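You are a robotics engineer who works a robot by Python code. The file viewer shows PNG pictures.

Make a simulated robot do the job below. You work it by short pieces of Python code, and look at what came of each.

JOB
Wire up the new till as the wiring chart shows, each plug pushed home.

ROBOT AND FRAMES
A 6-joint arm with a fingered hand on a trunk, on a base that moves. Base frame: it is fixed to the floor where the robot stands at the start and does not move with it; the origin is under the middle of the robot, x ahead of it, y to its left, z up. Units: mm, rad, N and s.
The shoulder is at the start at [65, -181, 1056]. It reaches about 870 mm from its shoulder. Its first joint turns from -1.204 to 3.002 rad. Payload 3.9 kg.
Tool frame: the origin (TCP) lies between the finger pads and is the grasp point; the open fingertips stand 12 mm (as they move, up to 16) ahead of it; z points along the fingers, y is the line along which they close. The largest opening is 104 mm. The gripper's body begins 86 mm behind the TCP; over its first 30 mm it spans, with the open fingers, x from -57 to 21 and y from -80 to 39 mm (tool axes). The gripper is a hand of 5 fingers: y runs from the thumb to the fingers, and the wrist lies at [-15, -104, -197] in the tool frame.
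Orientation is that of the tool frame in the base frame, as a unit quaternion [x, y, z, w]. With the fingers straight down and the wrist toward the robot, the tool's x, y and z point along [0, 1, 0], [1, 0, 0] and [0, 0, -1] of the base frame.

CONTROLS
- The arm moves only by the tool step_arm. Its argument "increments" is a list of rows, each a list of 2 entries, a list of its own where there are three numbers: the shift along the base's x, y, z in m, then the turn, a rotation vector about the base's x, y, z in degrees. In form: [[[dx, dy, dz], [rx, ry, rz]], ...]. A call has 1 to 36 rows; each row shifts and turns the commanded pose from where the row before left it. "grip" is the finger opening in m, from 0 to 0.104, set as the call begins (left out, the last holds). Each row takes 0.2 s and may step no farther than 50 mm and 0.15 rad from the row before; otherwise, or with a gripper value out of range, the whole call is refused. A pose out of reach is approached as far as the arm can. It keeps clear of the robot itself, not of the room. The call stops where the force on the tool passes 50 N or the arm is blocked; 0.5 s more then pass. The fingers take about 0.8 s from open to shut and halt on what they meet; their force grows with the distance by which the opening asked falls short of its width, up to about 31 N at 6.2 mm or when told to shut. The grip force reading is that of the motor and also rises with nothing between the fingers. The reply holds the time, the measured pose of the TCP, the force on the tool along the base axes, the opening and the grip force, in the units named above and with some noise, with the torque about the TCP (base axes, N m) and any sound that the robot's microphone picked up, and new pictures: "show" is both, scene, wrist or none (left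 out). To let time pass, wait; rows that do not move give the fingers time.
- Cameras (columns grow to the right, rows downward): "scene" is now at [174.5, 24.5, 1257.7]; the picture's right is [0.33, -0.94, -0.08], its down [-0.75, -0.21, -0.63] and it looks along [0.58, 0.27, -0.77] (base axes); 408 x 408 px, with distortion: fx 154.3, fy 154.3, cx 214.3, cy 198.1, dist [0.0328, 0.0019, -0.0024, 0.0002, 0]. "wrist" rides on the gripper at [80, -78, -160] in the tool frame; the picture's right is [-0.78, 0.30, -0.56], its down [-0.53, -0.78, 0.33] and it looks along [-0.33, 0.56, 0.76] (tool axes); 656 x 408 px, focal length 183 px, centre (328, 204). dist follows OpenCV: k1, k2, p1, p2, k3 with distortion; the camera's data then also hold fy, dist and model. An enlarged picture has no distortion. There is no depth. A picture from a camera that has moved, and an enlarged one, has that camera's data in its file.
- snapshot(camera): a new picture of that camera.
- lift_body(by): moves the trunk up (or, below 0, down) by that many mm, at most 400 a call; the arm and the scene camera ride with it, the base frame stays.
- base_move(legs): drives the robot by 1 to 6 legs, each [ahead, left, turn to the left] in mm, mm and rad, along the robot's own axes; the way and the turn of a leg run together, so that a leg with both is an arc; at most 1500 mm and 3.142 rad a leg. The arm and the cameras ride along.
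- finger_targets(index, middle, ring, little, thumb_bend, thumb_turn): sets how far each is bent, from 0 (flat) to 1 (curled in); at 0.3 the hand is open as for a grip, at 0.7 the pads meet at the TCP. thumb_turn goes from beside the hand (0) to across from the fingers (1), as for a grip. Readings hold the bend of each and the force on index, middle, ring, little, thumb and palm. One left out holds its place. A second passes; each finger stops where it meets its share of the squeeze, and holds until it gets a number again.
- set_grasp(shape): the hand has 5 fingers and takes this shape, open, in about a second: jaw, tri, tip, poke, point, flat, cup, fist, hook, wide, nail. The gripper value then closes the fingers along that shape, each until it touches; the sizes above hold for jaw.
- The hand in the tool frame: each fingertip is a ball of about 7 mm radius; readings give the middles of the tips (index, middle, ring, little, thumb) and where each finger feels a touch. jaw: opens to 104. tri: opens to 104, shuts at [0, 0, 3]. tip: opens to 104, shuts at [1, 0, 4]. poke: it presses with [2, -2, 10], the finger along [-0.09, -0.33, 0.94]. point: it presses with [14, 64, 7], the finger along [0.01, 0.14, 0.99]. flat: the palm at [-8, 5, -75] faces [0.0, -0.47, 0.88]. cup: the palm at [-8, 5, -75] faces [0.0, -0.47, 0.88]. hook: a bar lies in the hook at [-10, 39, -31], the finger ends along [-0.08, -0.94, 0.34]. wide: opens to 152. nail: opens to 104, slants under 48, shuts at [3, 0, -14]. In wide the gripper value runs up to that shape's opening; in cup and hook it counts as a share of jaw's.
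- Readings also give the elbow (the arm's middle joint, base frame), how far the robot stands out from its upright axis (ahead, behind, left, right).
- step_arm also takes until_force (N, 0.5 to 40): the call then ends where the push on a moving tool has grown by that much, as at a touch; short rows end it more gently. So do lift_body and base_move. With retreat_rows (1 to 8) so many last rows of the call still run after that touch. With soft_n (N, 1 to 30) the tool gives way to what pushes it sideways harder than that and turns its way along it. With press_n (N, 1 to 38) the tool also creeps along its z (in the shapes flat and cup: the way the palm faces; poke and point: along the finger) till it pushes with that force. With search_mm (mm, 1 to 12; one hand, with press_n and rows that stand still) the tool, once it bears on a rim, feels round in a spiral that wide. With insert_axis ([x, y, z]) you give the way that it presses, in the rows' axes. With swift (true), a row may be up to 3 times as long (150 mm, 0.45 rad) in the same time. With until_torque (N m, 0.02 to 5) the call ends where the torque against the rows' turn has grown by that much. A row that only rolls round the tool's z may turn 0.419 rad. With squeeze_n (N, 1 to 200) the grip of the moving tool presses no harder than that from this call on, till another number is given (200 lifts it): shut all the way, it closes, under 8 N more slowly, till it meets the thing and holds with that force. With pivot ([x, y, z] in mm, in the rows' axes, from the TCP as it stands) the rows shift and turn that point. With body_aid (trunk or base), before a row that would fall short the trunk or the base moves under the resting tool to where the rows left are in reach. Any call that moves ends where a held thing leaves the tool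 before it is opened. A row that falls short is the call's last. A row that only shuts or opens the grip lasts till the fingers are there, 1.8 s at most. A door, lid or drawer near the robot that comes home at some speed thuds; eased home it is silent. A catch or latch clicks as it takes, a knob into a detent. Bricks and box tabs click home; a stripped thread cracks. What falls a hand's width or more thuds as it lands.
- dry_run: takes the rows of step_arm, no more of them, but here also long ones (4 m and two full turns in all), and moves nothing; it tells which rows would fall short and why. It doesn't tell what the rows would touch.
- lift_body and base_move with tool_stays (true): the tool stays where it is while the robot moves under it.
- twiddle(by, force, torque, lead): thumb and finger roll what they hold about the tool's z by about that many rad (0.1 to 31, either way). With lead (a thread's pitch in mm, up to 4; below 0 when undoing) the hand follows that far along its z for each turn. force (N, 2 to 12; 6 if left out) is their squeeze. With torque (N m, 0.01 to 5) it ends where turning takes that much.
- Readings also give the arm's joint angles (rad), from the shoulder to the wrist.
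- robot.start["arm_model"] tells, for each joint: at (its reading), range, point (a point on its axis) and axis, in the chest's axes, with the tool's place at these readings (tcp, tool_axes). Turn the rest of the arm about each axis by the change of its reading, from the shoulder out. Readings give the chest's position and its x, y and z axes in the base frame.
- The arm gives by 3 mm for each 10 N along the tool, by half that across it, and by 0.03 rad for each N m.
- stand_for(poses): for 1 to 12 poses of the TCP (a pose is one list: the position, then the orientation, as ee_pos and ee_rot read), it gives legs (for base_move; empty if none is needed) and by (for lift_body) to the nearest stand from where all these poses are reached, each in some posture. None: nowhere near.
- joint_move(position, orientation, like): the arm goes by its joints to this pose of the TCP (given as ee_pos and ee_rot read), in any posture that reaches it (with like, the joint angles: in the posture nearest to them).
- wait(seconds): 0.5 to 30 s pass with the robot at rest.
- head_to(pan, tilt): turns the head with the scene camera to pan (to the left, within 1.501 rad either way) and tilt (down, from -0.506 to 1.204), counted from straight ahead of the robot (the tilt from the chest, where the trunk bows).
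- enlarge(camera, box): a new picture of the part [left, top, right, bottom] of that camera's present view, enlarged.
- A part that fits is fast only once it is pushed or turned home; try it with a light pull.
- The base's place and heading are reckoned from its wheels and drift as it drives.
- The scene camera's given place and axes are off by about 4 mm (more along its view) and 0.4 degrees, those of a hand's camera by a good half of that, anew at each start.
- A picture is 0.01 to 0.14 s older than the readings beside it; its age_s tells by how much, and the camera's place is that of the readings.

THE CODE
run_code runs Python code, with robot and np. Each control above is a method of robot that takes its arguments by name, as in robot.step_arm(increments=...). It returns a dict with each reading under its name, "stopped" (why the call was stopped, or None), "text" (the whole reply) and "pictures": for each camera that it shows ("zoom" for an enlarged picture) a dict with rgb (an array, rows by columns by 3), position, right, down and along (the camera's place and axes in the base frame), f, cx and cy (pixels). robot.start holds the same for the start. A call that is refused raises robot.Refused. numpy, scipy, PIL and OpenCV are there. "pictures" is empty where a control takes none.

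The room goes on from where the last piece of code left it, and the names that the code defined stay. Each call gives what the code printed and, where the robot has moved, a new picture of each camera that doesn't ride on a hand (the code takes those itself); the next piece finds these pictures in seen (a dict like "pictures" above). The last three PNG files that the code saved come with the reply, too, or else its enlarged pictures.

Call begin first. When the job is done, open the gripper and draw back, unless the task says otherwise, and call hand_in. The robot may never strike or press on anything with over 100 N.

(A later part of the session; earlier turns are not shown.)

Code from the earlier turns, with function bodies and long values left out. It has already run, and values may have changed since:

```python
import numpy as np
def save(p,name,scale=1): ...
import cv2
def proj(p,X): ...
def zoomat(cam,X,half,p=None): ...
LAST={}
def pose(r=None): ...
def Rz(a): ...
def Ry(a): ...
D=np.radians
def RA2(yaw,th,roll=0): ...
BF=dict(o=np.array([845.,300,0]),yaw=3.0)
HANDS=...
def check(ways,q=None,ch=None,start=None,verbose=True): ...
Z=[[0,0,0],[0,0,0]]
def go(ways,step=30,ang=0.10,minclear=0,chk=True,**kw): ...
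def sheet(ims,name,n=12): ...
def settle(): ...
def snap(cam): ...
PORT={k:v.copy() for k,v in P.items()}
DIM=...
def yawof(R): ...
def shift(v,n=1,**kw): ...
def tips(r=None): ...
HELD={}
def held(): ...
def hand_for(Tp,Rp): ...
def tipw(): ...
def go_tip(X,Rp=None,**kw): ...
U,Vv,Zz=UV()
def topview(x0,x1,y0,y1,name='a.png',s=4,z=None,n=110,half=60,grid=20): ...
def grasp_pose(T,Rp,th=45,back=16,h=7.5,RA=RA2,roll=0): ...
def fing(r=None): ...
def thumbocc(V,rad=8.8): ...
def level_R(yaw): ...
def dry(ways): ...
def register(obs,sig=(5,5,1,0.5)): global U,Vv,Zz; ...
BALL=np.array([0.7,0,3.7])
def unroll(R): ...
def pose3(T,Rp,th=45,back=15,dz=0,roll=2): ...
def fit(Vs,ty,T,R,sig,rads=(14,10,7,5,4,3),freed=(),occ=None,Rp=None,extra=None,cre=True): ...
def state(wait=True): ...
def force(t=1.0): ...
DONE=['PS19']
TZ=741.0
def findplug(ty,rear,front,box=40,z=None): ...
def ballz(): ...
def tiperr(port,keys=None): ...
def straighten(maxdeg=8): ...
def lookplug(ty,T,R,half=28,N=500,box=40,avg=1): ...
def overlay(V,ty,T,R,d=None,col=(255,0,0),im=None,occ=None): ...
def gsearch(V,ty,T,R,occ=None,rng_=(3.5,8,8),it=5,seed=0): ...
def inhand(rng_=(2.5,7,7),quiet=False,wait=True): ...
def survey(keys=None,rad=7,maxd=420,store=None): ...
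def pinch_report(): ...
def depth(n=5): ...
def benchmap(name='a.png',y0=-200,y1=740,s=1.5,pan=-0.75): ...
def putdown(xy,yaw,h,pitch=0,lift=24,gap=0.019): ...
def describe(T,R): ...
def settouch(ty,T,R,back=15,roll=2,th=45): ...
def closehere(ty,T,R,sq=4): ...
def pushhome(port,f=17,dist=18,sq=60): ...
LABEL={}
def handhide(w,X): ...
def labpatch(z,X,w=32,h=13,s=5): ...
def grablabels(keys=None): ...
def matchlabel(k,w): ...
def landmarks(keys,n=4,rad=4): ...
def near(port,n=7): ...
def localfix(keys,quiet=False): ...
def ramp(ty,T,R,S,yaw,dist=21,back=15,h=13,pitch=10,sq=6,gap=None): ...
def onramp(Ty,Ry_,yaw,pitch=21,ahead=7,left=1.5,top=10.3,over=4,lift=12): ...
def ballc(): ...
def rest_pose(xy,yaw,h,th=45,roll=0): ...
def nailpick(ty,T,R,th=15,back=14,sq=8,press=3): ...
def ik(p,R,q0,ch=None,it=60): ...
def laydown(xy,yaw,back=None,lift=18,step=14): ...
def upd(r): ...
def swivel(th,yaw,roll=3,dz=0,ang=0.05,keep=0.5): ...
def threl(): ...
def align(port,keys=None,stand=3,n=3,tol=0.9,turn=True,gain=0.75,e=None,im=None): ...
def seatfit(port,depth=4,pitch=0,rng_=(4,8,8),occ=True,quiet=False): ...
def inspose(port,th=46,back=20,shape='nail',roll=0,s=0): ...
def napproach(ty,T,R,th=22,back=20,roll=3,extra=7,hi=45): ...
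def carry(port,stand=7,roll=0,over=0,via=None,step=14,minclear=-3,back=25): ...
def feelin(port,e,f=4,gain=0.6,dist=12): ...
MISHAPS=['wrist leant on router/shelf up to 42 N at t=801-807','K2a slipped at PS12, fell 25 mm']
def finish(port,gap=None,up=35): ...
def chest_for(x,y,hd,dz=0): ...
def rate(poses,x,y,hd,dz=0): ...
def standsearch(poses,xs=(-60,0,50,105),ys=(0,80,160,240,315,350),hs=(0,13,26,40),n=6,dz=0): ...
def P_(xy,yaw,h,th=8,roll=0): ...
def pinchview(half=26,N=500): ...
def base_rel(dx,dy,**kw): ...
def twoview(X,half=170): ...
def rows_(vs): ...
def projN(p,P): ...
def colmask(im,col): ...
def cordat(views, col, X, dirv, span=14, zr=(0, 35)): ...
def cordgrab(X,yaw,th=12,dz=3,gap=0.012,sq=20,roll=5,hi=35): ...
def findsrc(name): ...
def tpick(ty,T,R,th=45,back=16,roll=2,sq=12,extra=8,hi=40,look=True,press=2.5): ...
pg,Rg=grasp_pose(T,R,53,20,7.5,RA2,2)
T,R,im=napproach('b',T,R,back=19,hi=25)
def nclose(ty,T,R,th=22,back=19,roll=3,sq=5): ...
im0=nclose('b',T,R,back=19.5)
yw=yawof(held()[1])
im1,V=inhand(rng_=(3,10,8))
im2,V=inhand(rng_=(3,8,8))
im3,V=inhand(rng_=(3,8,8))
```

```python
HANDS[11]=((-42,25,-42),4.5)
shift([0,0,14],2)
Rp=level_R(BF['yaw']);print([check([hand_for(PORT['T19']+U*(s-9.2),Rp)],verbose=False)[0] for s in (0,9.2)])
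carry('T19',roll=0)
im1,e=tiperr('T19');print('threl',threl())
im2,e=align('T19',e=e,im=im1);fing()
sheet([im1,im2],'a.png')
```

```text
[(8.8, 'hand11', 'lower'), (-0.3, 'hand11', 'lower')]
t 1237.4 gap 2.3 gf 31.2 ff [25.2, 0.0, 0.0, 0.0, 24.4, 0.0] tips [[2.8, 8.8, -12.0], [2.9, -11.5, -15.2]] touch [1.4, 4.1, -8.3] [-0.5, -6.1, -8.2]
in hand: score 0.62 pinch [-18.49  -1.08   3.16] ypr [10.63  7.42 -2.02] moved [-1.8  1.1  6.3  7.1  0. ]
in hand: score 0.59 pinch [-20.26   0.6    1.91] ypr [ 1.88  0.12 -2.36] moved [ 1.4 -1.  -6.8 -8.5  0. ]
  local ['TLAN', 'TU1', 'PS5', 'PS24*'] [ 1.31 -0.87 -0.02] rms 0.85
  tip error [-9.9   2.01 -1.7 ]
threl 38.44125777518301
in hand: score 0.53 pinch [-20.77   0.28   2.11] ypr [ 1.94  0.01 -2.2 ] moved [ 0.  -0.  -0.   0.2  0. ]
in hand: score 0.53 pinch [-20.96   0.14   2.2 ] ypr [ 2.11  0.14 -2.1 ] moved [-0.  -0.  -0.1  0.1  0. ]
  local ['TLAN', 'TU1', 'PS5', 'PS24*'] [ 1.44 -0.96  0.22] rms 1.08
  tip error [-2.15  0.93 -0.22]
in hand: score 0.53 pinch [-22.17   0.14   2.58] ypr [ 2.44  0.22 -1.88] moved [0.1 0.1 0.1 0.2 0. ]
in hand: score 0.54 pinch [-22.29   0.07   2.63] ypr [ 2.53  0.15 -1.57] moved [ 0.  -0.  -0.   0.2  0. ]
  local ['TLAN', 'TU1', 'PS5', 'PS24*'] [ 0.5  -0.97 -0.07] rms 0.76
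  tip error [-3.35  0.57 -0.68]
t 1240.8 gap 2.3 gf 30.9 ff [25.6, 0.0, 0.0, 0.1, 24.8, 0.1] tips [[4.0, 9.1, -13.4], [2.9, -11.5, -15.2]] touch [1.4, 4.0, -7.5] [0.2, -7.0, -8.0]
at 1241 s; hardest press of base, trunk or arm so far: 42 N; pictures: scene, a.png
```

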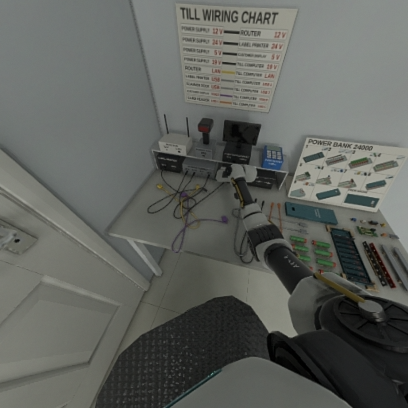

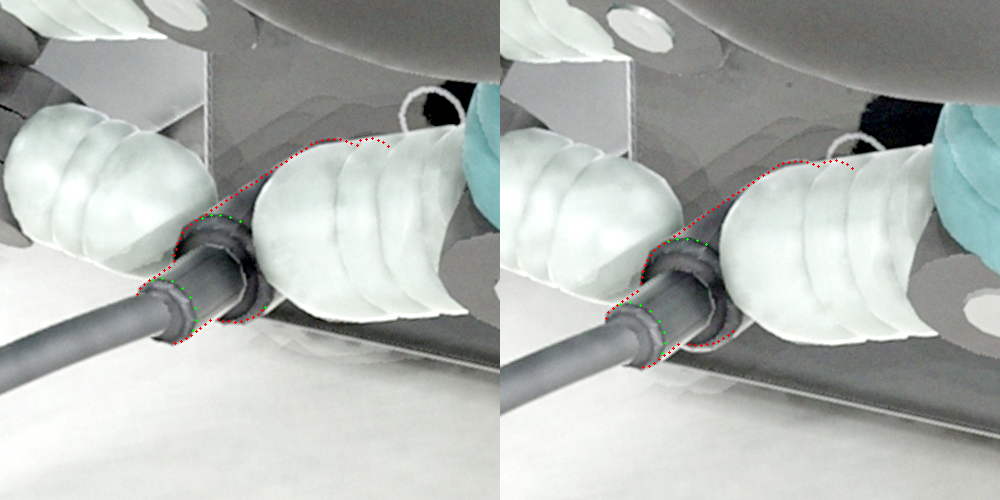

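```python
im1,e=feelin('T19',e,f=4,gain=0.8);fing()
sheet([im1],'a.png')
```

```text
>> 1243.8 stopped in row 7: the held thing left the tool; the commanded pose is now the measured one {}
  moved [ 2.4 -1.8 -1.1] -> depth by hand -0.9 force [-0.36 -0.28  0.45] base [ 0.07  0.29 -0.18]
in hand: score 0.18 pinch [-24.24   0.96   4.52] ypr [-0.74  1.82 -1.64] moved [ 1.   1.3  1.3 -2.9  0. ]
in hand: score 0.17 pinch [-25.13   0.44   4.94] ypr [-5.83  1.43 -1.78] moved [ 0.8  0.1 -0.9 -3.1  0. ]
  local ['TLAN', 'TU1', 'PS5', 'PS24*'] [ 0.06 -1.46 -0.62] rms 0.86
  tip error [ 2.57 -5.03 -4.23]
t 1245.0 gap 0.2 gf 30.9 ff [0.0, 0.0, 0.0, 0.0, 0.0, 0.1] tips [[3.8, 3.8, -13.2], [3.6, -4.6, -14.6]] touch None None
at 1248 s; hardest press of base, trunk or arm so far: 42 N; pictures: scene, a.png
```

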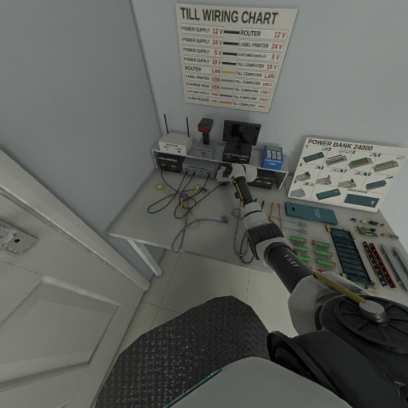

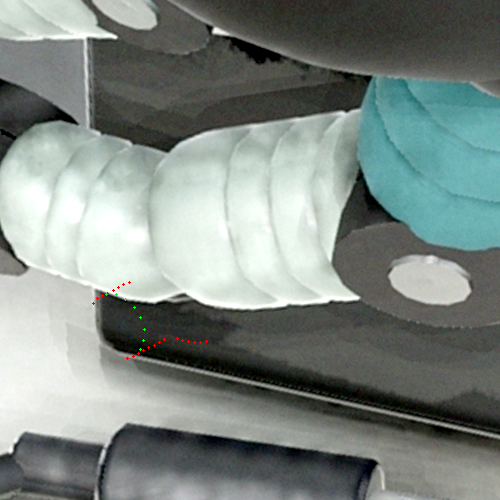

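```python
MISHAPS.append('K3b crept out of nail pinch at T19, fell 25 mm')
p,Rm=pose();go([(p-U*30+Zz*25,Rm),P_((735,330),5,80,th=28)],minclear=-3)
upd(robot.set_grasp(shape='tip'));upd(robot.step_arm(increments=[Z]*2,grip=0.028));state()
topview(620,860,180,420,'a.png',s=4,z=TZ+4);save(snap('wrist'),'w.png',1.5)
```

```text
at 1255 s; hardest press of base, trunk or arm so far: 42 N; pictures: scene, a.png, w.png
```

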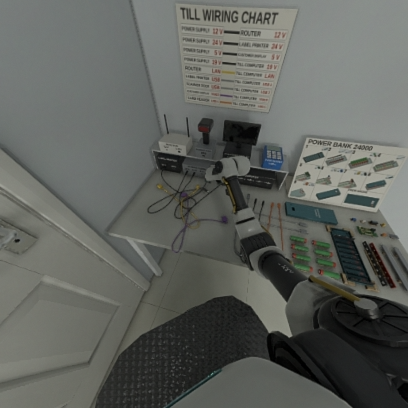

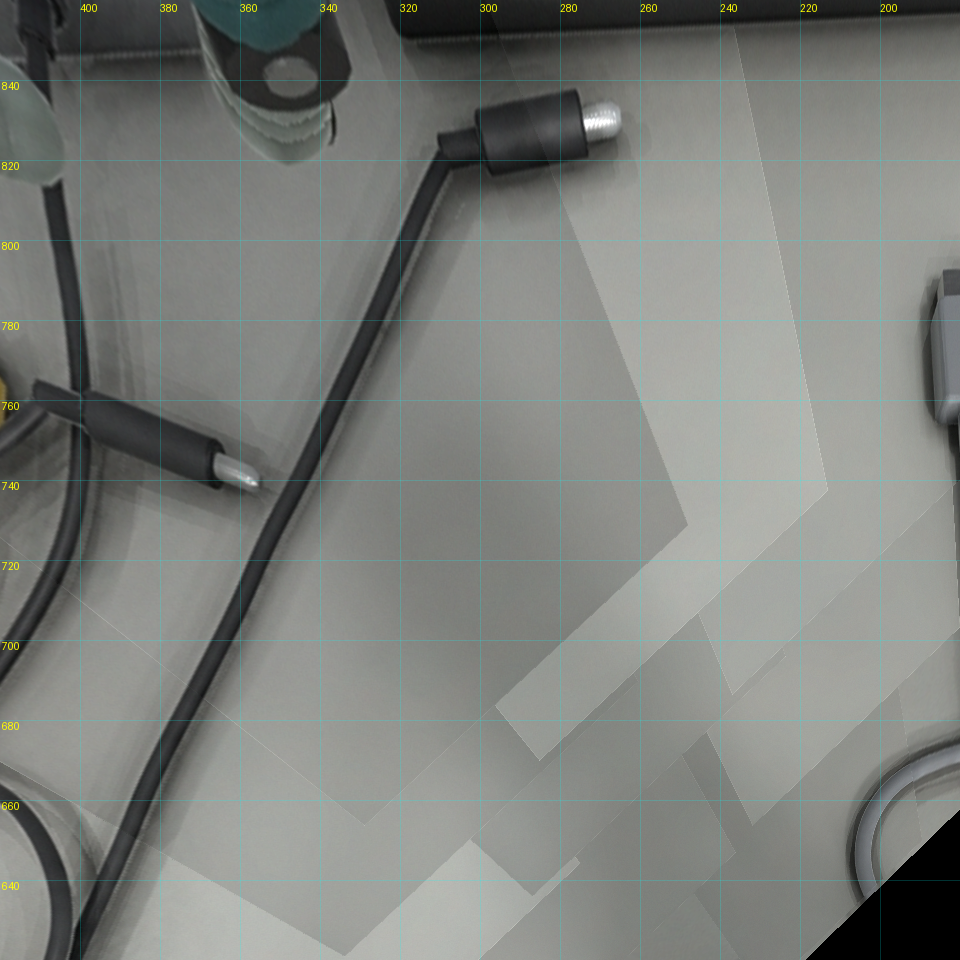

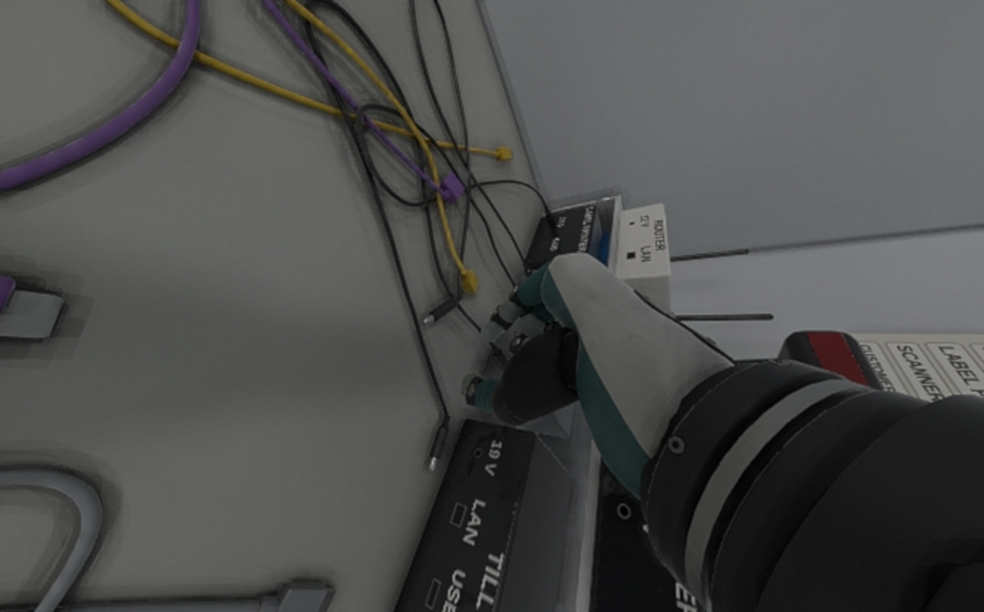

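```python
go([P_((610,250),20,65,th=25)],minclear=5);settle();state()
T,R,im=findplug('v',(580,227),(602,240))
im0=tpick('v',T,R,th=30,back=10,extra=7)
shift([0,0,16],2);HELD['pinch']=np.array([-10,0,2.5])
Tp,Rp=laydown((714,287),-15,lift=18,step=22)
go([P_((765,335),-15,60,th=32)],minclear=5);settle();state()
v1=zoomat('wrist',[795,321,TZ+2],30);print(cordat([v1],'k',[795,321],[0.9,-0.42,0],span=10,zr=(2,2.3)))
topview(660,860,220,400,'a.png',s=4.5,z=TZ+3);sheet([im,cv2.resize(im0,(400,400))],'b.png')
```

```text
plug [603.09 240.24 746.58] yaw 32.3 [ 0.94 -0.94  0.05  0.   -0.01  0.03]
plug [601.86 238.22 745.93] ypr [31.82 -0.38 -0.43] axis height front/mid/rear [4.9, 4.8, 4.8]
  >> 1263.1 stopped in row 9: the force on the tool changed by as much as was asked; the commanded pos {}
t 1265.0 gap 18.3 gf 5.6 ff [4.6, 0.0, 0.0, 0.1, 4.7, 0.1] tips [[1.3, 14.1, 3.5], [0.2, -18.4, 3.2]] touch [0.0, 8.5, 4.4] [0.2, -13.1, 3.0]
balls [7.9, 7.7]
t 1268.0 gap 17.2 gf 5.6 ff [5.3, 0.1, 0.0, 0.1, 5.2, 0.0] tips [[-0.1, 14.0, 4.0], [-0.2, -17.3, 2.6]] touch [0.1, 10.2, 3.3] [0.7, -11.3, 2.8]
  >> 1269.6 stopped in row 5: the force on the tool changed by as much as was asked; the commanded pos {}
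(array([795., 321., 743.]), np.float64(1.7584530540089334))
at 1275 s; hardest press of base, trunk or arm so far: 42 N; pictures: scene, a.png, b.png
```

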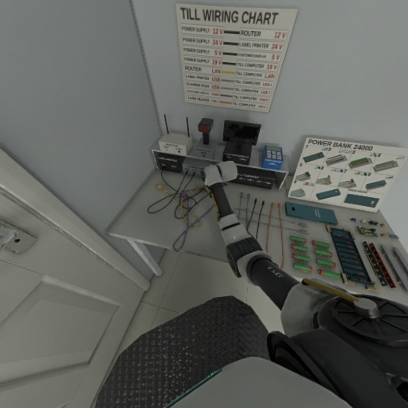

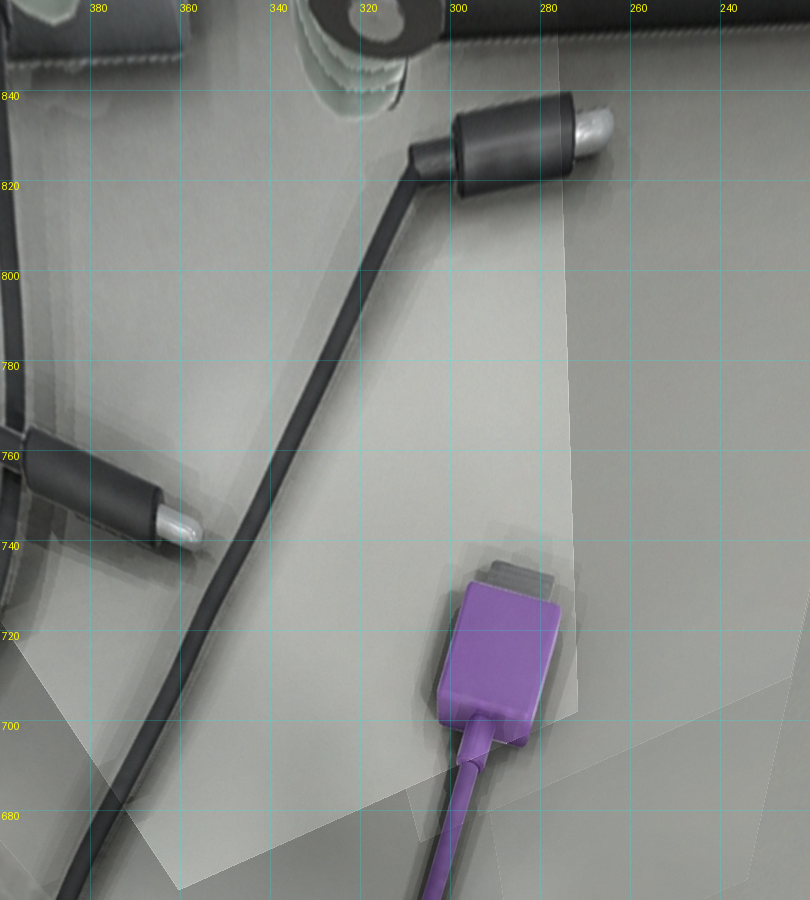

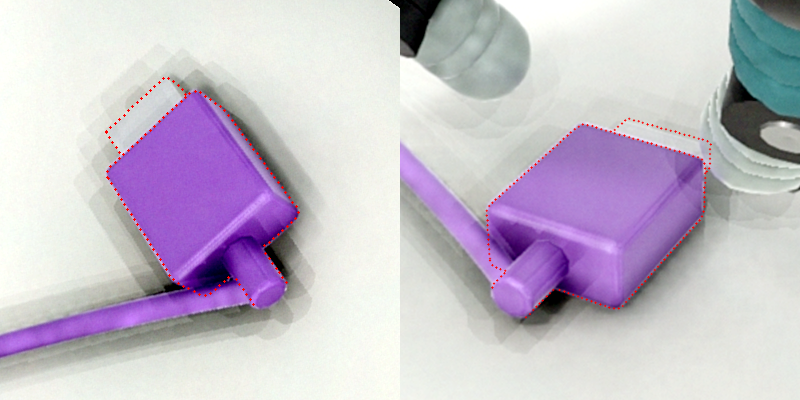

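```python
im0=cordgrab(np.array([795,321,TZ+2.]),-22,th=27,roll=3)
shift([0,0,9],2);state();im1=pinchview(45)
go([P_((778,278),-15,21,th=25,roll=3),P_((704,290.5),-12,21,th=25,roll=3)],step=10,minclear=-3,until_force=3);state()
im2=pinchview(45);sheet([im0,im1,im2],'a.png')
```

```text
>> 1282.6 stopped in row 8: the force on the tool changed by as much as was asked; the commanded pos {}
t 1287.3 gap 0.0 gf 9.3 ff [0.1, 0.0, 0.0, 0.0, 0.1, 0.1] tips [[4.0, 4.3, -12.4], [1.6, -8.5, -15.1]] touch None None
at 1295 s; hardest press of base, trunk or arm so far: 42 N; pictures: scene, a.png
```

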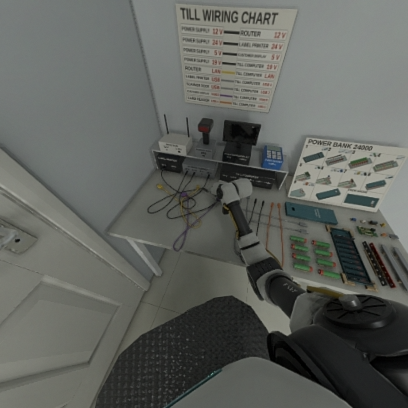

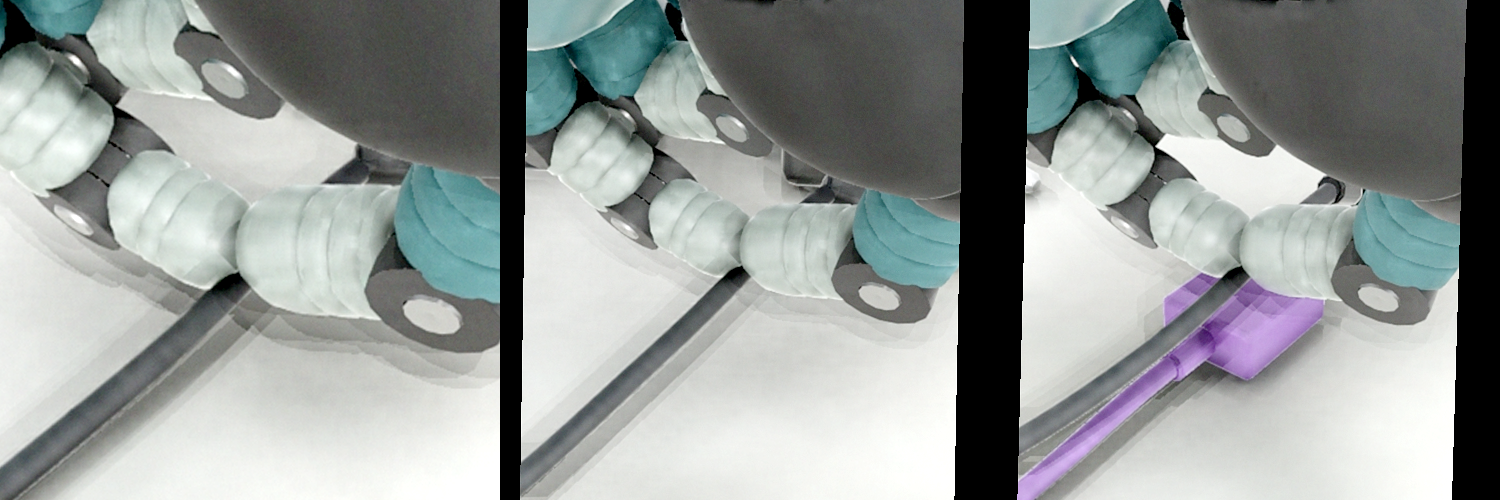

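```python
shift([-4,1,-2],3,until_force=1.5);upd(robot.step_arm(increments=[Z]*3,grip=0.012));shift([0,0,15],2)
upd(robot.set_grasp(shape='tip'));upd(robot.step_arm(increments=[Z]*2,grip=0.0175))
go([P_((735,290),-12,55,th=30)],minclear=5);settle();state()
def findramp(ty,T,R,rng_=(8,12,20),half=34):
    V=lookplug(ty,T,R,half=half,box=48);V['pol']=False;oc=thumbocc(V)
    T0,R0,sc,b=gsearch(V,ty,T,R,oc,rng_);T0,R0,sc,b2=gsearch(V,ty,T0,R0,oc,(1.5,5,5));print('score %.2f'%sc,b.round(1))
    d=T0-V['position'];d/=np.linalg.norm(d);pit=np.arcsin(-R0[2,0]);hf=max(DIM[ty]['H']/2*np.cos(pit),DIM[ty]['Ht']/2+(DIM[ty]['Lt']-1.5)*np.sin(pit))
    T0=T0+d*(TZ+hf-T0[2])/d[2]
    T0,R0,_,x=fit(V,ty,T0,R0,[1,1,.3,.01,.05,.05],rads=(5,4,3,2),occ=oc);describe(T0,R0)
    return T0,R0,overlay(V,ty,T0,R0)
T,R,im=findramp('b',np.array([764,279,TZ+5.2]),Rz(D(-10))@Ry(D(10)))
sheet([im],'a.png');topview(670,800,230,350,'b.png',s=5,z=TZ+8)
```

```text
score 0.39 [ 8.6  5.4 -8.5  5.3  0. ]
plug [762.67 272.21 745.93] ypr [-0.12  2.02  0.64] axis height front/mid/rear [4.9, 5.5, 5.8]
at 1303 s; hardest press of base, trunk or arm so far: 42 N; pictures: scene, a.png, b.png
```

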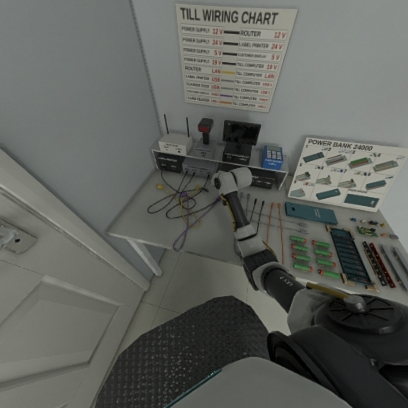

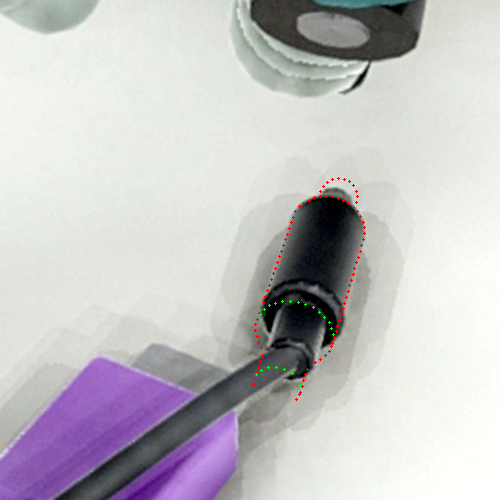

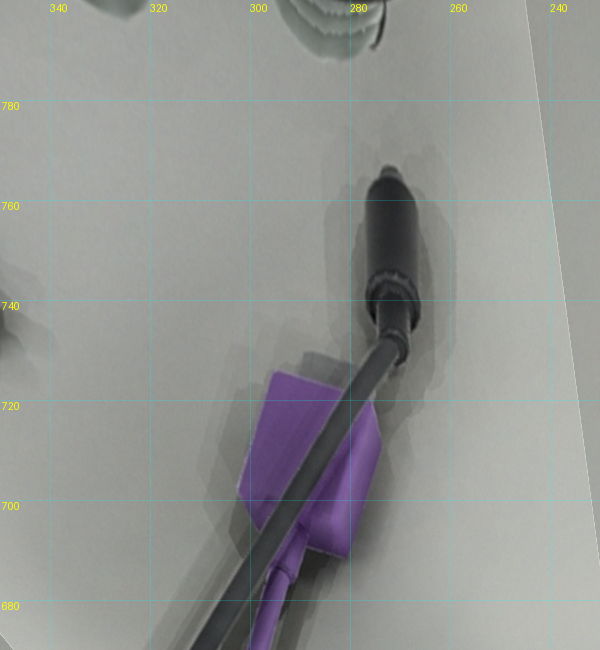

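```python
T,R,im=findramp('b',np.array([763,272,TZ+5.2]),Rz(D(0))@Ry(D(12)),rng_=(4,10,8),half=28)
sheet([im],'a.png')
```

```text
score 0.81 [ 0.7  1.4 -1.6  3.   0. ]
plug [761.83 272.31 745.99] ypr [ 2.94 10.97  0.59] axis height front/mid/rear [5.0, 7.8, 9.9]
at 1303 s; hardest press of base, trunk or arm so far: 42 N; pictures: a.png
```

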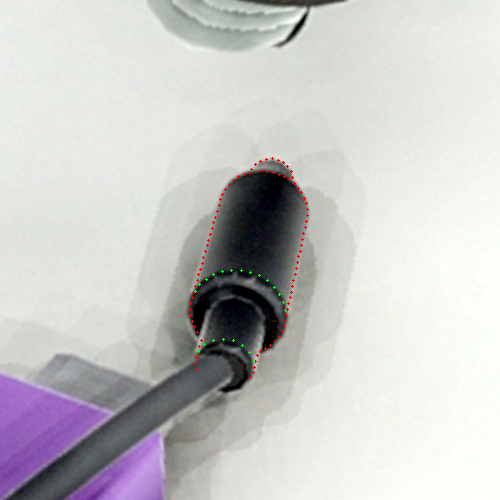

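```python
def deeppick(T,R,ty='b',th=52,back=19,roll=0,extra=7,sq=5):
    if LAST['shape']!='tip':upd(robot.set_grasp(shape='tip'))
    upd(robot.step_arm(increments=[Z],grip=(DIM[ty]['W']+extra)/1000))
    pg,Rg=pose3(T,R,th=th,back=back,dz=0,roll=roll);ways=[(pg+[-8,0,38],Rg),(pg+[-3,0,15],Rg)]
    t=dry(ways+[(pg,Rg)]).split('\n')[0]
    if 'every row' not in t: raise RuntimeError(t)
    c=check(ways+[(pg-[0,0,2],Rg)],verbose=False)
    if c is None or c[0][0]<(3 if c[0][2]!='table' else -6): raise RuntimeError('tight %s'%(c,))
    go(ways,minclear=-6,step=20);settle();state()
    V=lookplug(ty,T,R);V['pol']=False;oc=thumbocc(V);T0,R0,sc,b=gsearch(V,ty,T,R,oc,(3,3,3))
    d=T0-V['position'];d/=np.linalg.norm(d);T0=T0+d*np.clip((T[2]-T0[2])/d[2],-3,3)*0.7
    T,R,_,x=fit(V,ty,T0,R0,[.5,.5,.3,.01,.02,.03],rads=(4,3,2),occ=oc);print('score %.2f'%sc,end=' ');describe(T,R);im0=overlay(V,ty,T,R)
    pg,Rg=pose3(T,R,th=th,back=back,dz=0,roll=roll);hz=(pg+Rg@BALL)[2]-TZ
    go((pg+[0,0,4]-Rg[:,1]*tips().mean(0)[1],Rg),chk=False,step=6);state(False);p,Rm=pose();e=R.T@(p+Rm@tips().mean(0)-T);print('before descent',e)
    v=-R[:,0]*(e[0]+back)*0.7-R[:,1]*e[1]*0.5;v[2]=0;dn=(p+Rm@tips().mean(0))[2]-(TZ+max(hz-1.5,4))
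    shift(v-[0,0,dn],8,until_force=1.5);state();print('balls',ballz(),'axis h %.1f'%hz)
    closehere(ty,T,R,sq=sq);d=depth(2)
    im1,V=inhand(rng_=(3,6,8));print('threl',threl())
    return [im0,im1],d
ims,d=deeppick(T,R)
sheet(ims,'a.png')
```

```text
score 0.84 plug [763.57 273.65 746.86] ypr [1.99 9.58 0.43] axis height front/mid/rear [5.9, 8.4, 10.2]
before descent [-19.37  -1.33   2.85]
balls [9.5, 10.4] axis h 9.0
t 1310.2 gap 7.3 gf 3.9 ff [4.1, 0.0, 0.1, 0.0, 4.1, 0.0] tips [[1.3, 8.7, 3.7], [-0.1, -12.3, 2.3]] touch [0.6, 4.1, 4.2] [0.5, -6.0, 4.2]
touch [[1.2, 4.1, 4.5], [0.6, -5.7, 4.2]] depth [0.42 1.64] mean 1.03 gf 4.6
in hand: score 0.77 pinch [-17.72  -0.46   0.24] ypr [2.2  8.83 0.58] moved [-1.  -0.3 -0.5  0.3  0. ]
threl 51.445903001651985
at 1312 s; hardest press of base, trunk or arm so far: 42 N; pictures: scene, a.png
```

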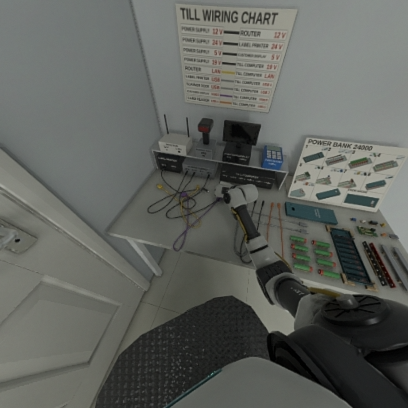

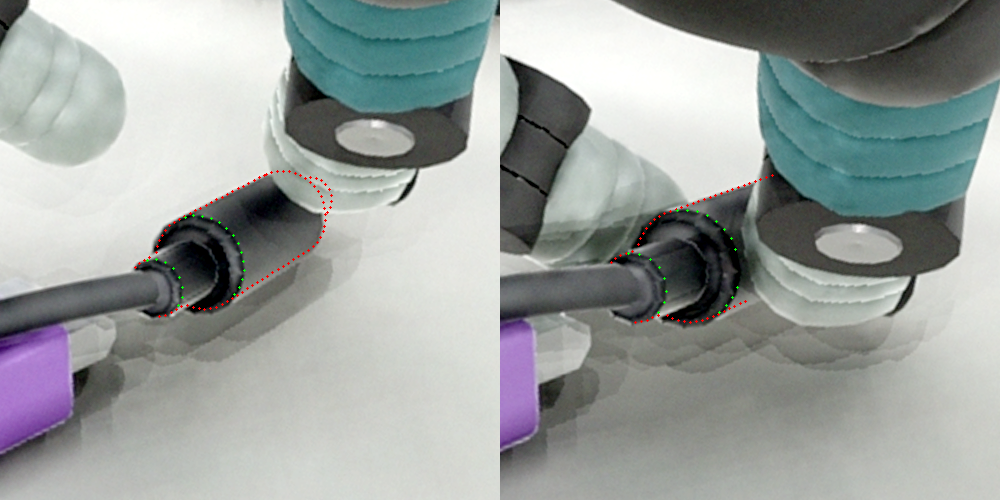

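```python
T,R=held()
upd(robot.step_arm(increments=[Z]*2,grip=0.0165))
shift(-R[:,0]*[1,1,0]*1.5+[0,0,-3.5],7,until_force=1.2);state();print('balls',ballz())
closehere('b',T,R,sq=5);d=depth(3)
im1,V=inhand(rng_=(3,6,8));print('threl',threl())
sheet([im1],'a.png')
```

```text
>> 1315.0 stopped in row 6: the force on the tool changed by as much as was asked; the commanded pos {}
balls [6.6, 7.4]
t 1317.5 gap 2.0 gf 4.5 ff [6.5, 0.1, 0.1, 0.1, 5.0, 0.0] tips [[0.7, 9.0, 4.6], [0.2, -11.9, 2.4]] touch [1.0, 5.0, 7.8] [0.7, -6.9, 3.9]
touch [[1.1, 7.0, 6.7], [-0.3, -5.8, 3.4]] depth [1.79 0.4 ] mean 1.09 gf 3.2
in hand: score 0.83 pinch [-18.11   0.32  -1.64] ypr [ 1.75 10.14  0.6 ] moved [-0.2  0.5  1.4 -0.3  0. ]
threl 52.67155039693848
at 1320 s; hardest press of base, trunk or arm so far: 42 N; pictures: scene, a.png
```

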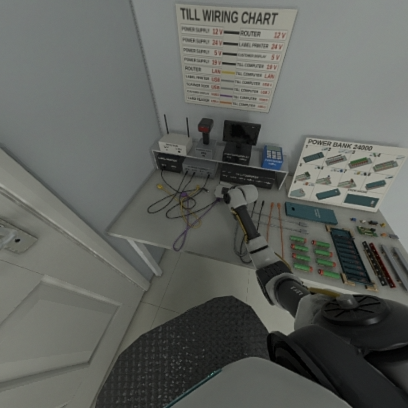

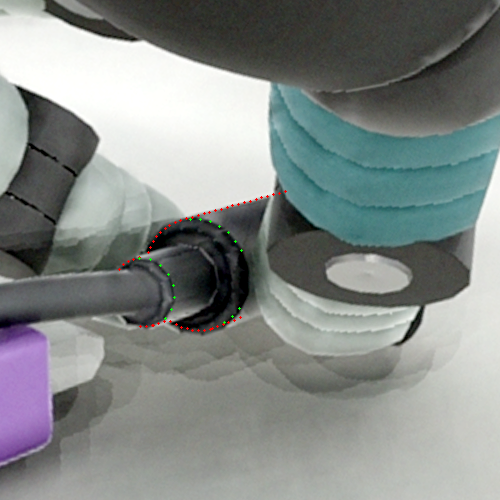

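```python
shift([0,0,4],1);upd(robot.step_arm(increments=[Z]*2,grip=0.0,squeeze_n=20));shift([0,0,14],2,hold=1);depth(2)
im0,V=inhand(rng_=(3,6,6));print('threl',threl())
carry('T19',roll=-2)
upd(robot.step_arm(increments=[Z]*2,grip=0.0,squeeze_n=34));fing()
im1,e=tiperr('T19',keys=['TLAN','TU1','TU2','PS5','D5']);print('threl',threl())
im2,e=align('T19',keys=['TLAN','TU1','TU2','PS5','D5'],e=e,im=im1);fing()
sheet([im0,im2],'a.png')
```

```text
touch [[1.0, 4.9, 3.6], [0.2, -6.2, 2.8]] depth [-0.24  0.44] mean 0.10 gf 9.1
in hand: score 0.85 pinch [-17.71   0.27  -0.63] ypr [2.94 9.78 0.86] moved [ 0.2  0.4 -0.2  1.6  0. ]
threl 52.36562999762321
t 1325.5 gap 3.2 gf 8.9 ff [9.6, 0.1, 0.0, 0.0, 9.6, 0.0] tips [[3.2, 8.9, 4.4], [0.1, -11.4, 3.5]] touch [1.7, 5.2, 4.8] [0.6, -6.6, 2.7]
t 1326.0 gap 3.2 gf 14.2 ff [13.3, 0.0, 0.0, 0.1, 13.2, 0.0] tips [[3.9, 8.8, 5.2], [1.6, -9.5, 2.3]] touch [2.6, 5.1, 3.7] [2.5, -5.1, 3.7]
in hand: score 0.73 pinch [-19.22   0.32  -1.64] ypr [ 2.66  1.63 -1.53] moved [-0.6  1.1  2.2  0.2  0. ]
  local ['TLAN', 'TU1', 'PS5'] [ 0.97 -1.77  0.82] rms 0.23
  tip error [-8.11 -0.73 -3.14]
threl 54.231657922675396
in hand: score 0.75 pinch [-18.5    0.09  -1.22] ypr [ 0.12  1.69 -1.47] moved [-0.5  0.6  0.1 -2.4  0. ]
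  local ['TLAN', 'TU1', 'PS5'] [ 1.47 -0.92  0.13] rms 0.59
  tip error [-3.56 -0.82 -0.95]
in hand: score 0.77 pinch [-18.51   0.11  -1.17] ypr [ 2.74  0.37 -1.26] moved [ 0.   0.   0.3 -0.1  0. ]
  local ['TLAN', 'TU1', 'PS5'] [ 0.8  -1.43  0.55] rms 0.30
  tip error [-2.62  0.84 -0.25]
t 1329.6 gap 3.2 gf 13.6 ff [13.9, 0.0, 0.0, 0.0, 13.8, 0.0] tips [[3.5, 9.4, 5.5], [1.4, -9.6, 3.2]] touch [2.5, 5.6, 3.5] [3.9, -5.2, 3.6]
at 1330 s; hardest press of base, trunk or arm so far: 42 N; pictures: scene, a.png
```

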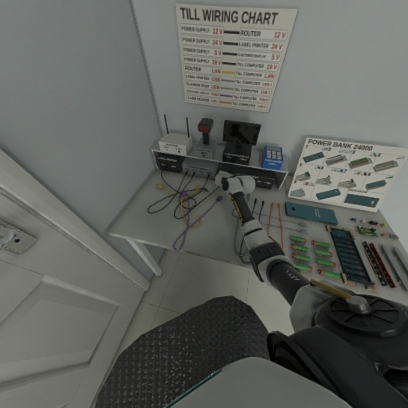

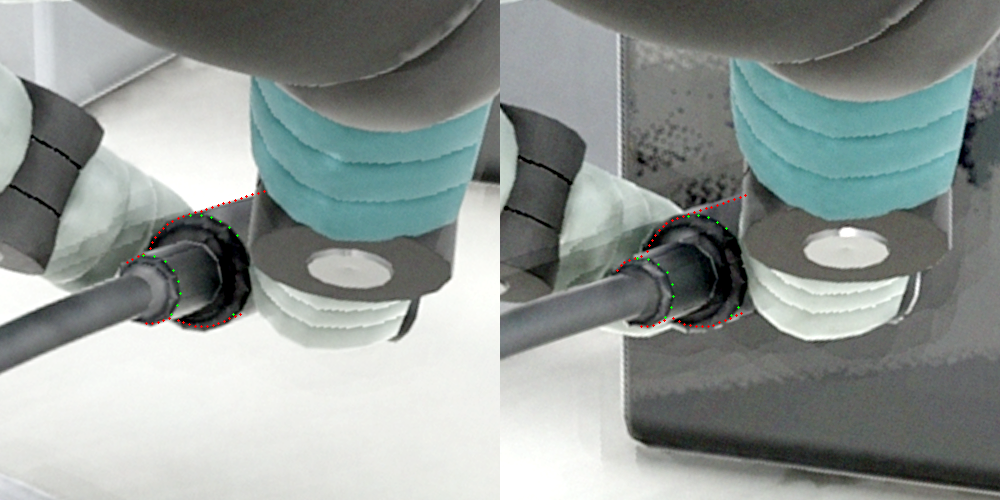

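```python
im1,e=feelin('T19',e,f=4,gain=0.6);fing()
sheet([im1],'a.png')
```

```text
>> 1333.5 stopped in row 12: the force on the tool changed by as much as was asked; the commanded po {}
  moved [ 6.99  1.08 -0.82] -> depth by hand 4.4 force [-0.97  2.03 -0.18] base [0.21 0.29 0.01]
in hand: score 0.73 pinch [-18.19  -0.02  -0.97] ypr [-3.16  1.17 -1.16] moved [-2.8 -1.   0.7 -3.8  0. ]
  local ['TLAN', 'TU1', 'PS5'] [ 1.65 -1.09  0.1 ] rms 0.61
  tip error [ 2.74 -0.17  0.07]
t 1334.6 gap 2.3 gf 30.9 ff [29.9, 0.0, 0.0, 0.1, 28.1, 0.0] tips [[1.4, 10.1, 5.3], [2.5, -7.5, 1.2]] touch [1.6, 7.3, 3.5] [3.3, -3.7, 2.6]
at 1335 s; hardest press of base, trunk or arm so far: 42 N; pictures: scene, a.png
```

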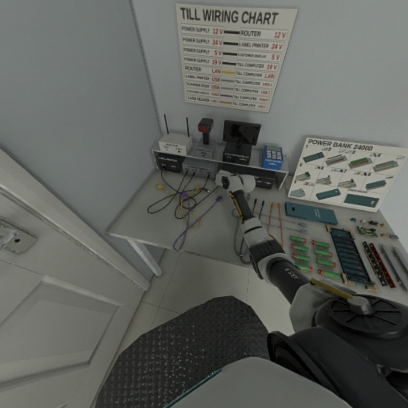

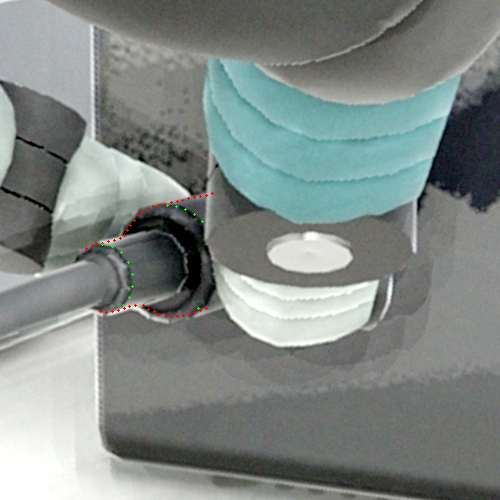

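```python
go_tip(tipw(),straighten(5),chk=False,step=2,ang=0.03);print(force(0.6))
ok,im1,e=pushhome('T19',f=17,dist=16,sq=60);print(ok)
sheet([im1],'a.png')
```

```text
[-1.93  0.04 -1.17]
t 1336.9 gap 2.1 gf 30.9 ff [28.7, 0.0, 0.0, 0.0, 29.9, 0.0] tips [[1.5, 8.1, 3.8], [-3.3, -10.1, 2.8]] touch [0.7, 5.9, 4.2] [-2.4, -6.5, 2.5]
  >> 1340.4  {'heard': 'snap'}
F [-15.9, 0.5, 1.2]
t 1340.4 gap 2.8 gf 31.0 ff [30.9, 0.1, 0.0, 0.0, 31.1, 0.0] tips [[1.4, 9.2, 3.5], [2.6, -9.2, 1.8]] touch [0.4, 6.2, 4.4] [1.9, -5.3, 2.9]
in hand: score 0.56 pinch [-17.9   -0.34  -0.87] ypr [ 0.85 -0.69 -0.99] moved [ 0.4  0.  -1.5 -1.9  0. ]
in hand: score 0.70 pinch [-17.56  -0.15  -0.84] ypr [ 0.94 -0.37 -0.94] moved [ 0.   0.   0.1 -0.2  0. ]
  local ['TLAN', 'TU1', 'PS5', 'PS24*'] [ 1.31 -1.18 -0.45] rms 0.64
  tip error [10.09 -0.89 -0.27]
  force [-16.31  -0.37   0.61]
True
at 1341 s; hardest press of base, trunk or arm so far: 42 N; pictures: scene, a.png
```

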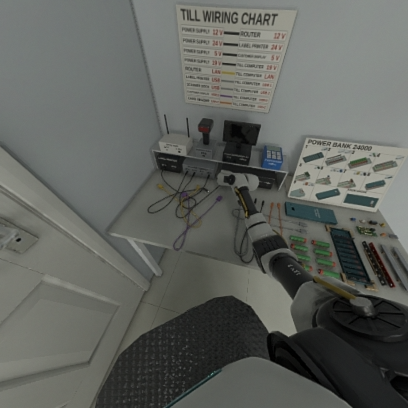

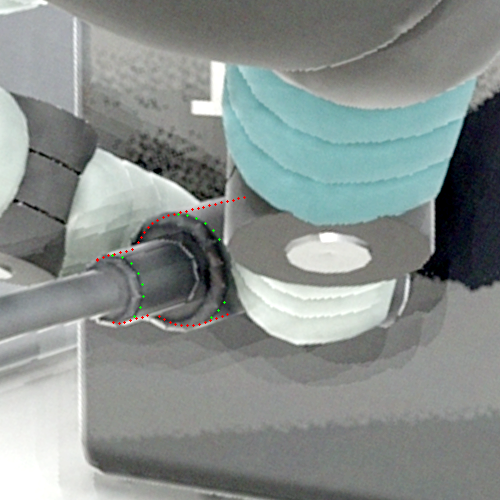

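```python
ims=finish('T19');sheet(ims,'a.png')
def handhide(w,X):
    u,v=proj(w,X);return (u>300 and 160<v<303) or (u>415 and v>160) or not(12<u<644 and 12<v<396) or (X-w['position'])@w['along']<30
ob=[]
for xy,h in (((765,300),75),((760,215),70),((770,310),150)):
    ways=[P_(xy,3,h,th=42)]
    if 'every row' not in dry(ways): print('skip',xy);continue
    go(ways,minclear=8);settle();state();survey(keys=[k for k in PORT if k not in DONE],store=ob,maxd=400,rad=6);grablabels()
register(ob);print(list(LABEL))
benchmap('b.png',y0=-60,y1=740,s=1.7,pan=-0.45)
```

```text
unloaded [ 0.26 -0.25 -1.64]
too few
too few
['TLAN', 'TU1', 'DV'] [2.09 0.36 0.79] 0.39469536043066
register [ 2.28 -0.18  0.69  0.02] rms 2.5631388426746398 13
['PUSB', 'PS12', 'PS24', 'PS5', 'P24', 'R12', 'RLAN', 'PS19', 'T19', 'TLAN', 'TU1', 'DV']
at 1358 s; hardest press of base, trunk or arm so far: 42 N; pictures: scene, a.png, b.png
```

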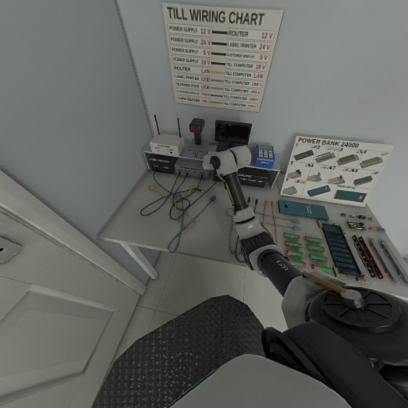

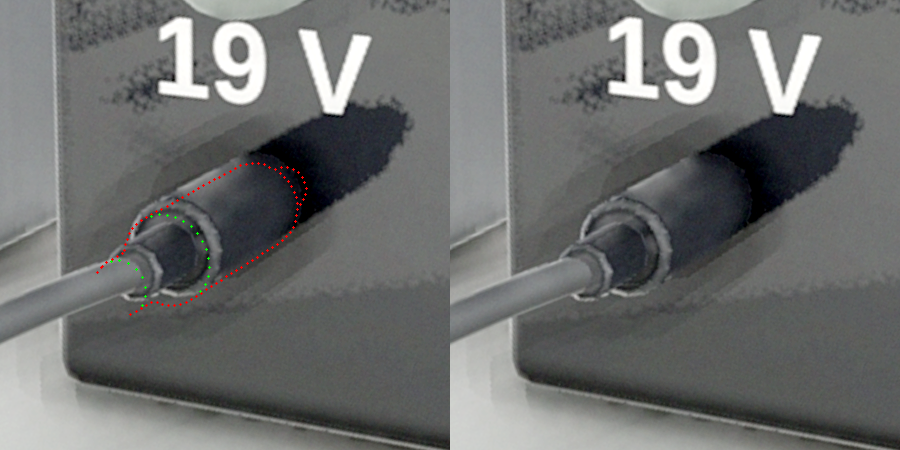

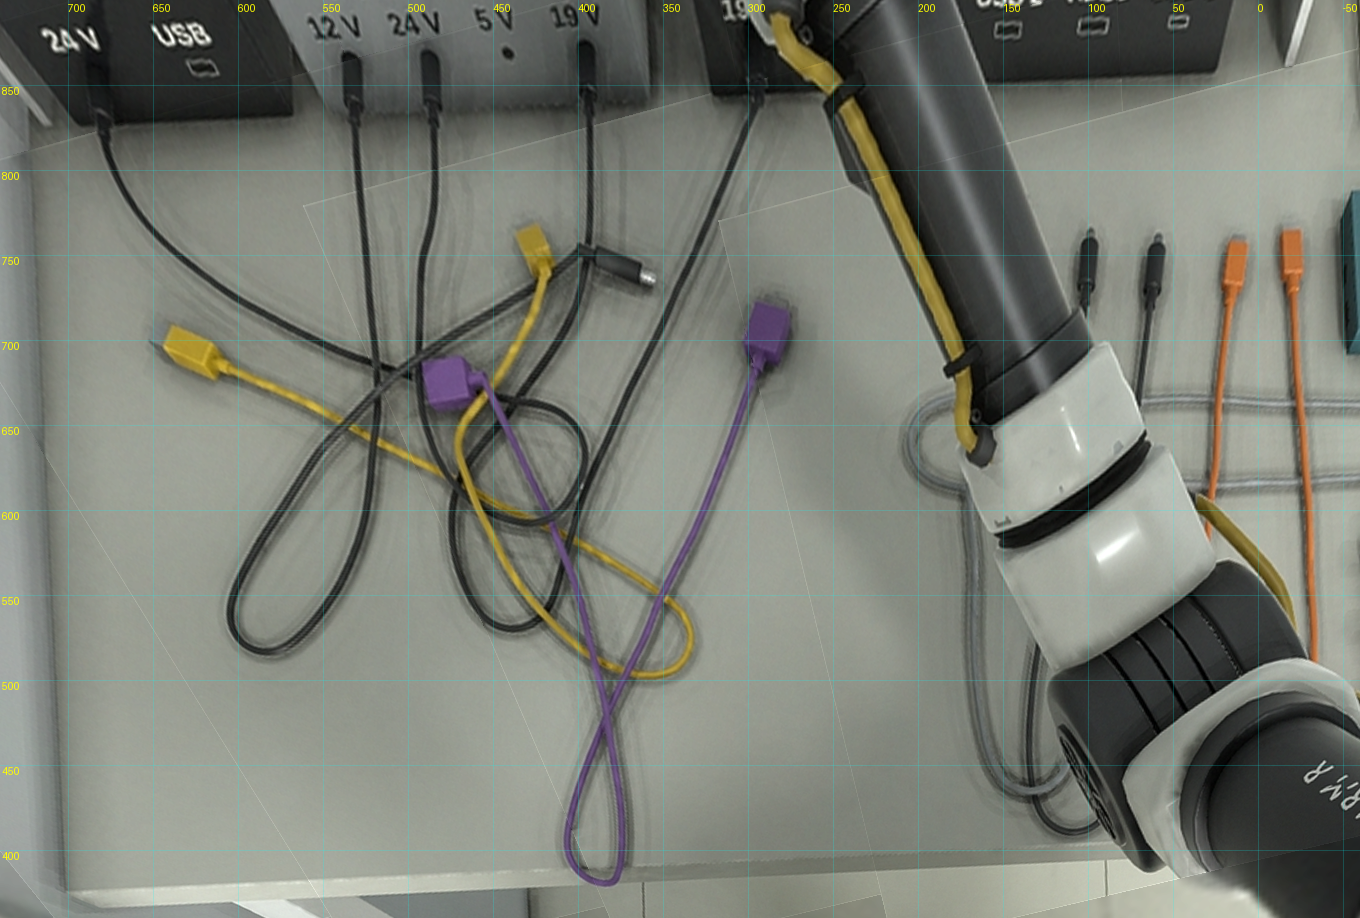

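```python
poses=[P_((757,428),14,10,th=35),inspose('TLAN',shape='tip',th=48)]
bx,by,h=LAST['robot x, y, heading'];print(rate(poses,bx,by,np.degrees(h)))
o=standsearch(poses,xs=(50,90),ys=(140,170,200,230),hs=(38,),n=8)
ways=[P_((745,440),10,65,th=30)];print(dry(ways).split('\n')[0])
```

```text
(np.float64(0.06015303735023569), [array([ 0.85,  0.06,  0.  ,  0.99,  0.52, -1.01, -1.49]), array([ 0.58,  0.4 ,  0.  ,  1.3 ,  0.69, -0.84, -1.45])])
[(np.float64(0.23), 50, 230, 38), (np.float64(0.19), 90, 230, 38), (np.float64(0.16), 50, 200, 38), (np.float64(0.12), 90, 200, 38), (np.float64(0.11), 50, 170, 38), (np.float64(0.06), 90, 170, 38), (np.float64(0.06), 50, 140, 38), (np.float64(0.01), 90, 140, 38)]
every row is in reach
at 1358 s; hardest press of base, trunk or arm so far: 42 N; pictures: scene
```

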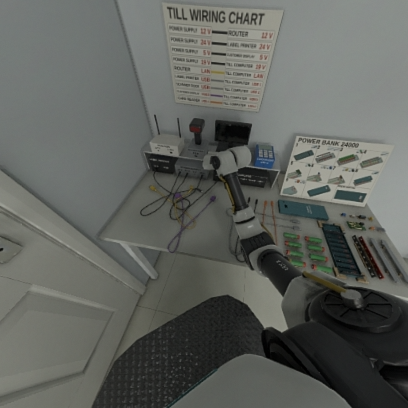

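```python
go(ways,minclear=8);settle();state()
T,R,im=findramp('l',np.array([769,431,TZ+6.5]),Rz(D(14))@Ry(D(14)),rng_=(8,12,12),half=36)
sheet([im],'a.png');topview(690,810,370,490,'b.png',s=5,z=TZ+10)
```

```text
score 0.77 [ 5.2  1.7  7.9  8.2 -6. ]
plug [763.48 426.37 747.66] ypr [23.54 24.19 -3.98] axis height front/mid/rear [6.7, 12.8, 17.2]
at 1361 s; hardest press of base, trunk or arm so far: 42 N; pictures: scene, a.png, b.png
```

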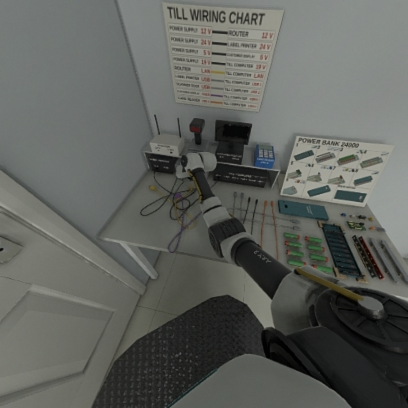

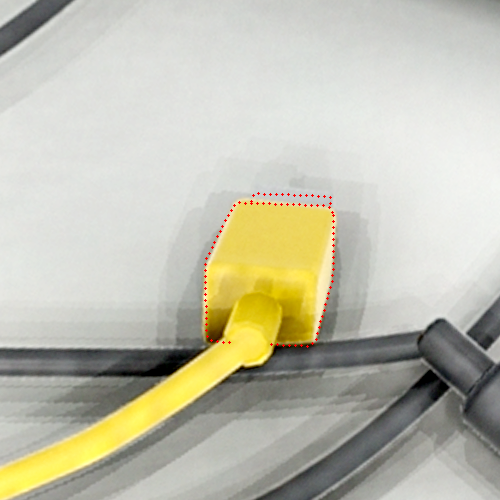

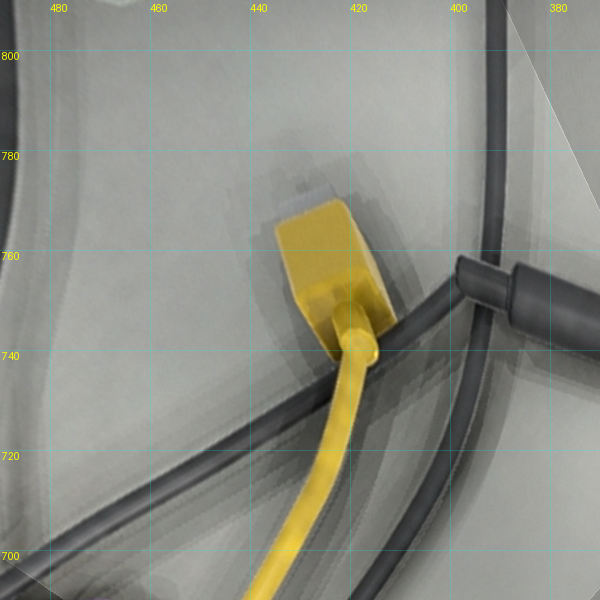

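```python
T=T+(T-LAST['w']['position'])*(TZ+8-T[2])/(T-LAST['w']['position'])[2];R=unroll(R)
im0=tpick('l',T,R,th=52,back=18,roll=0,extra=6,sq=14)
shift([0,0,20],2,hold=1);im1,V=inhand(rng_=(4,8,8));fing();print('threl',threl())
sheet([im0,im1],'a.png')
```

```text
plug [760.78 426.12 748.93] ypr [23.8  24.92 -1.56] axis height front/mid/rear [7.9, 14.2, 18.8]
t 1367.3 gap 11.9 gf 13.8 ff [12.4, 0.0, 0.1, 0.0, 12.5, 0.1] tips [[1.8, 11.1, 3.9], [0.2, -13.4, 2.9]] touch [1.3, 6.6, 4.2] [-0.6, -7.9, 2.3]
balls [12.6, 14.1]
in hand: score 0.78 pinch [-14.72   0.19   0.37] ypr [23.72 18.81 -5.59] moved [-0.   2.3 -6.   0.6 -4.7]
t 1368.9 gap 11.9 gf 13.9 ff [12.4, 0.0, 0.0, 0.0, 12.3, 0.0] tips [[1.8, 11.1, 3.9], [0.2, -13.4, 2.9]] touch [0.3, 7.6, 4.0] [0.3, -8.3, 2.4]
threl 46.02885418083933
at 1369 s; hardest press of base, trunk or arm so far: 42 N; pictures: scene, a.png
```

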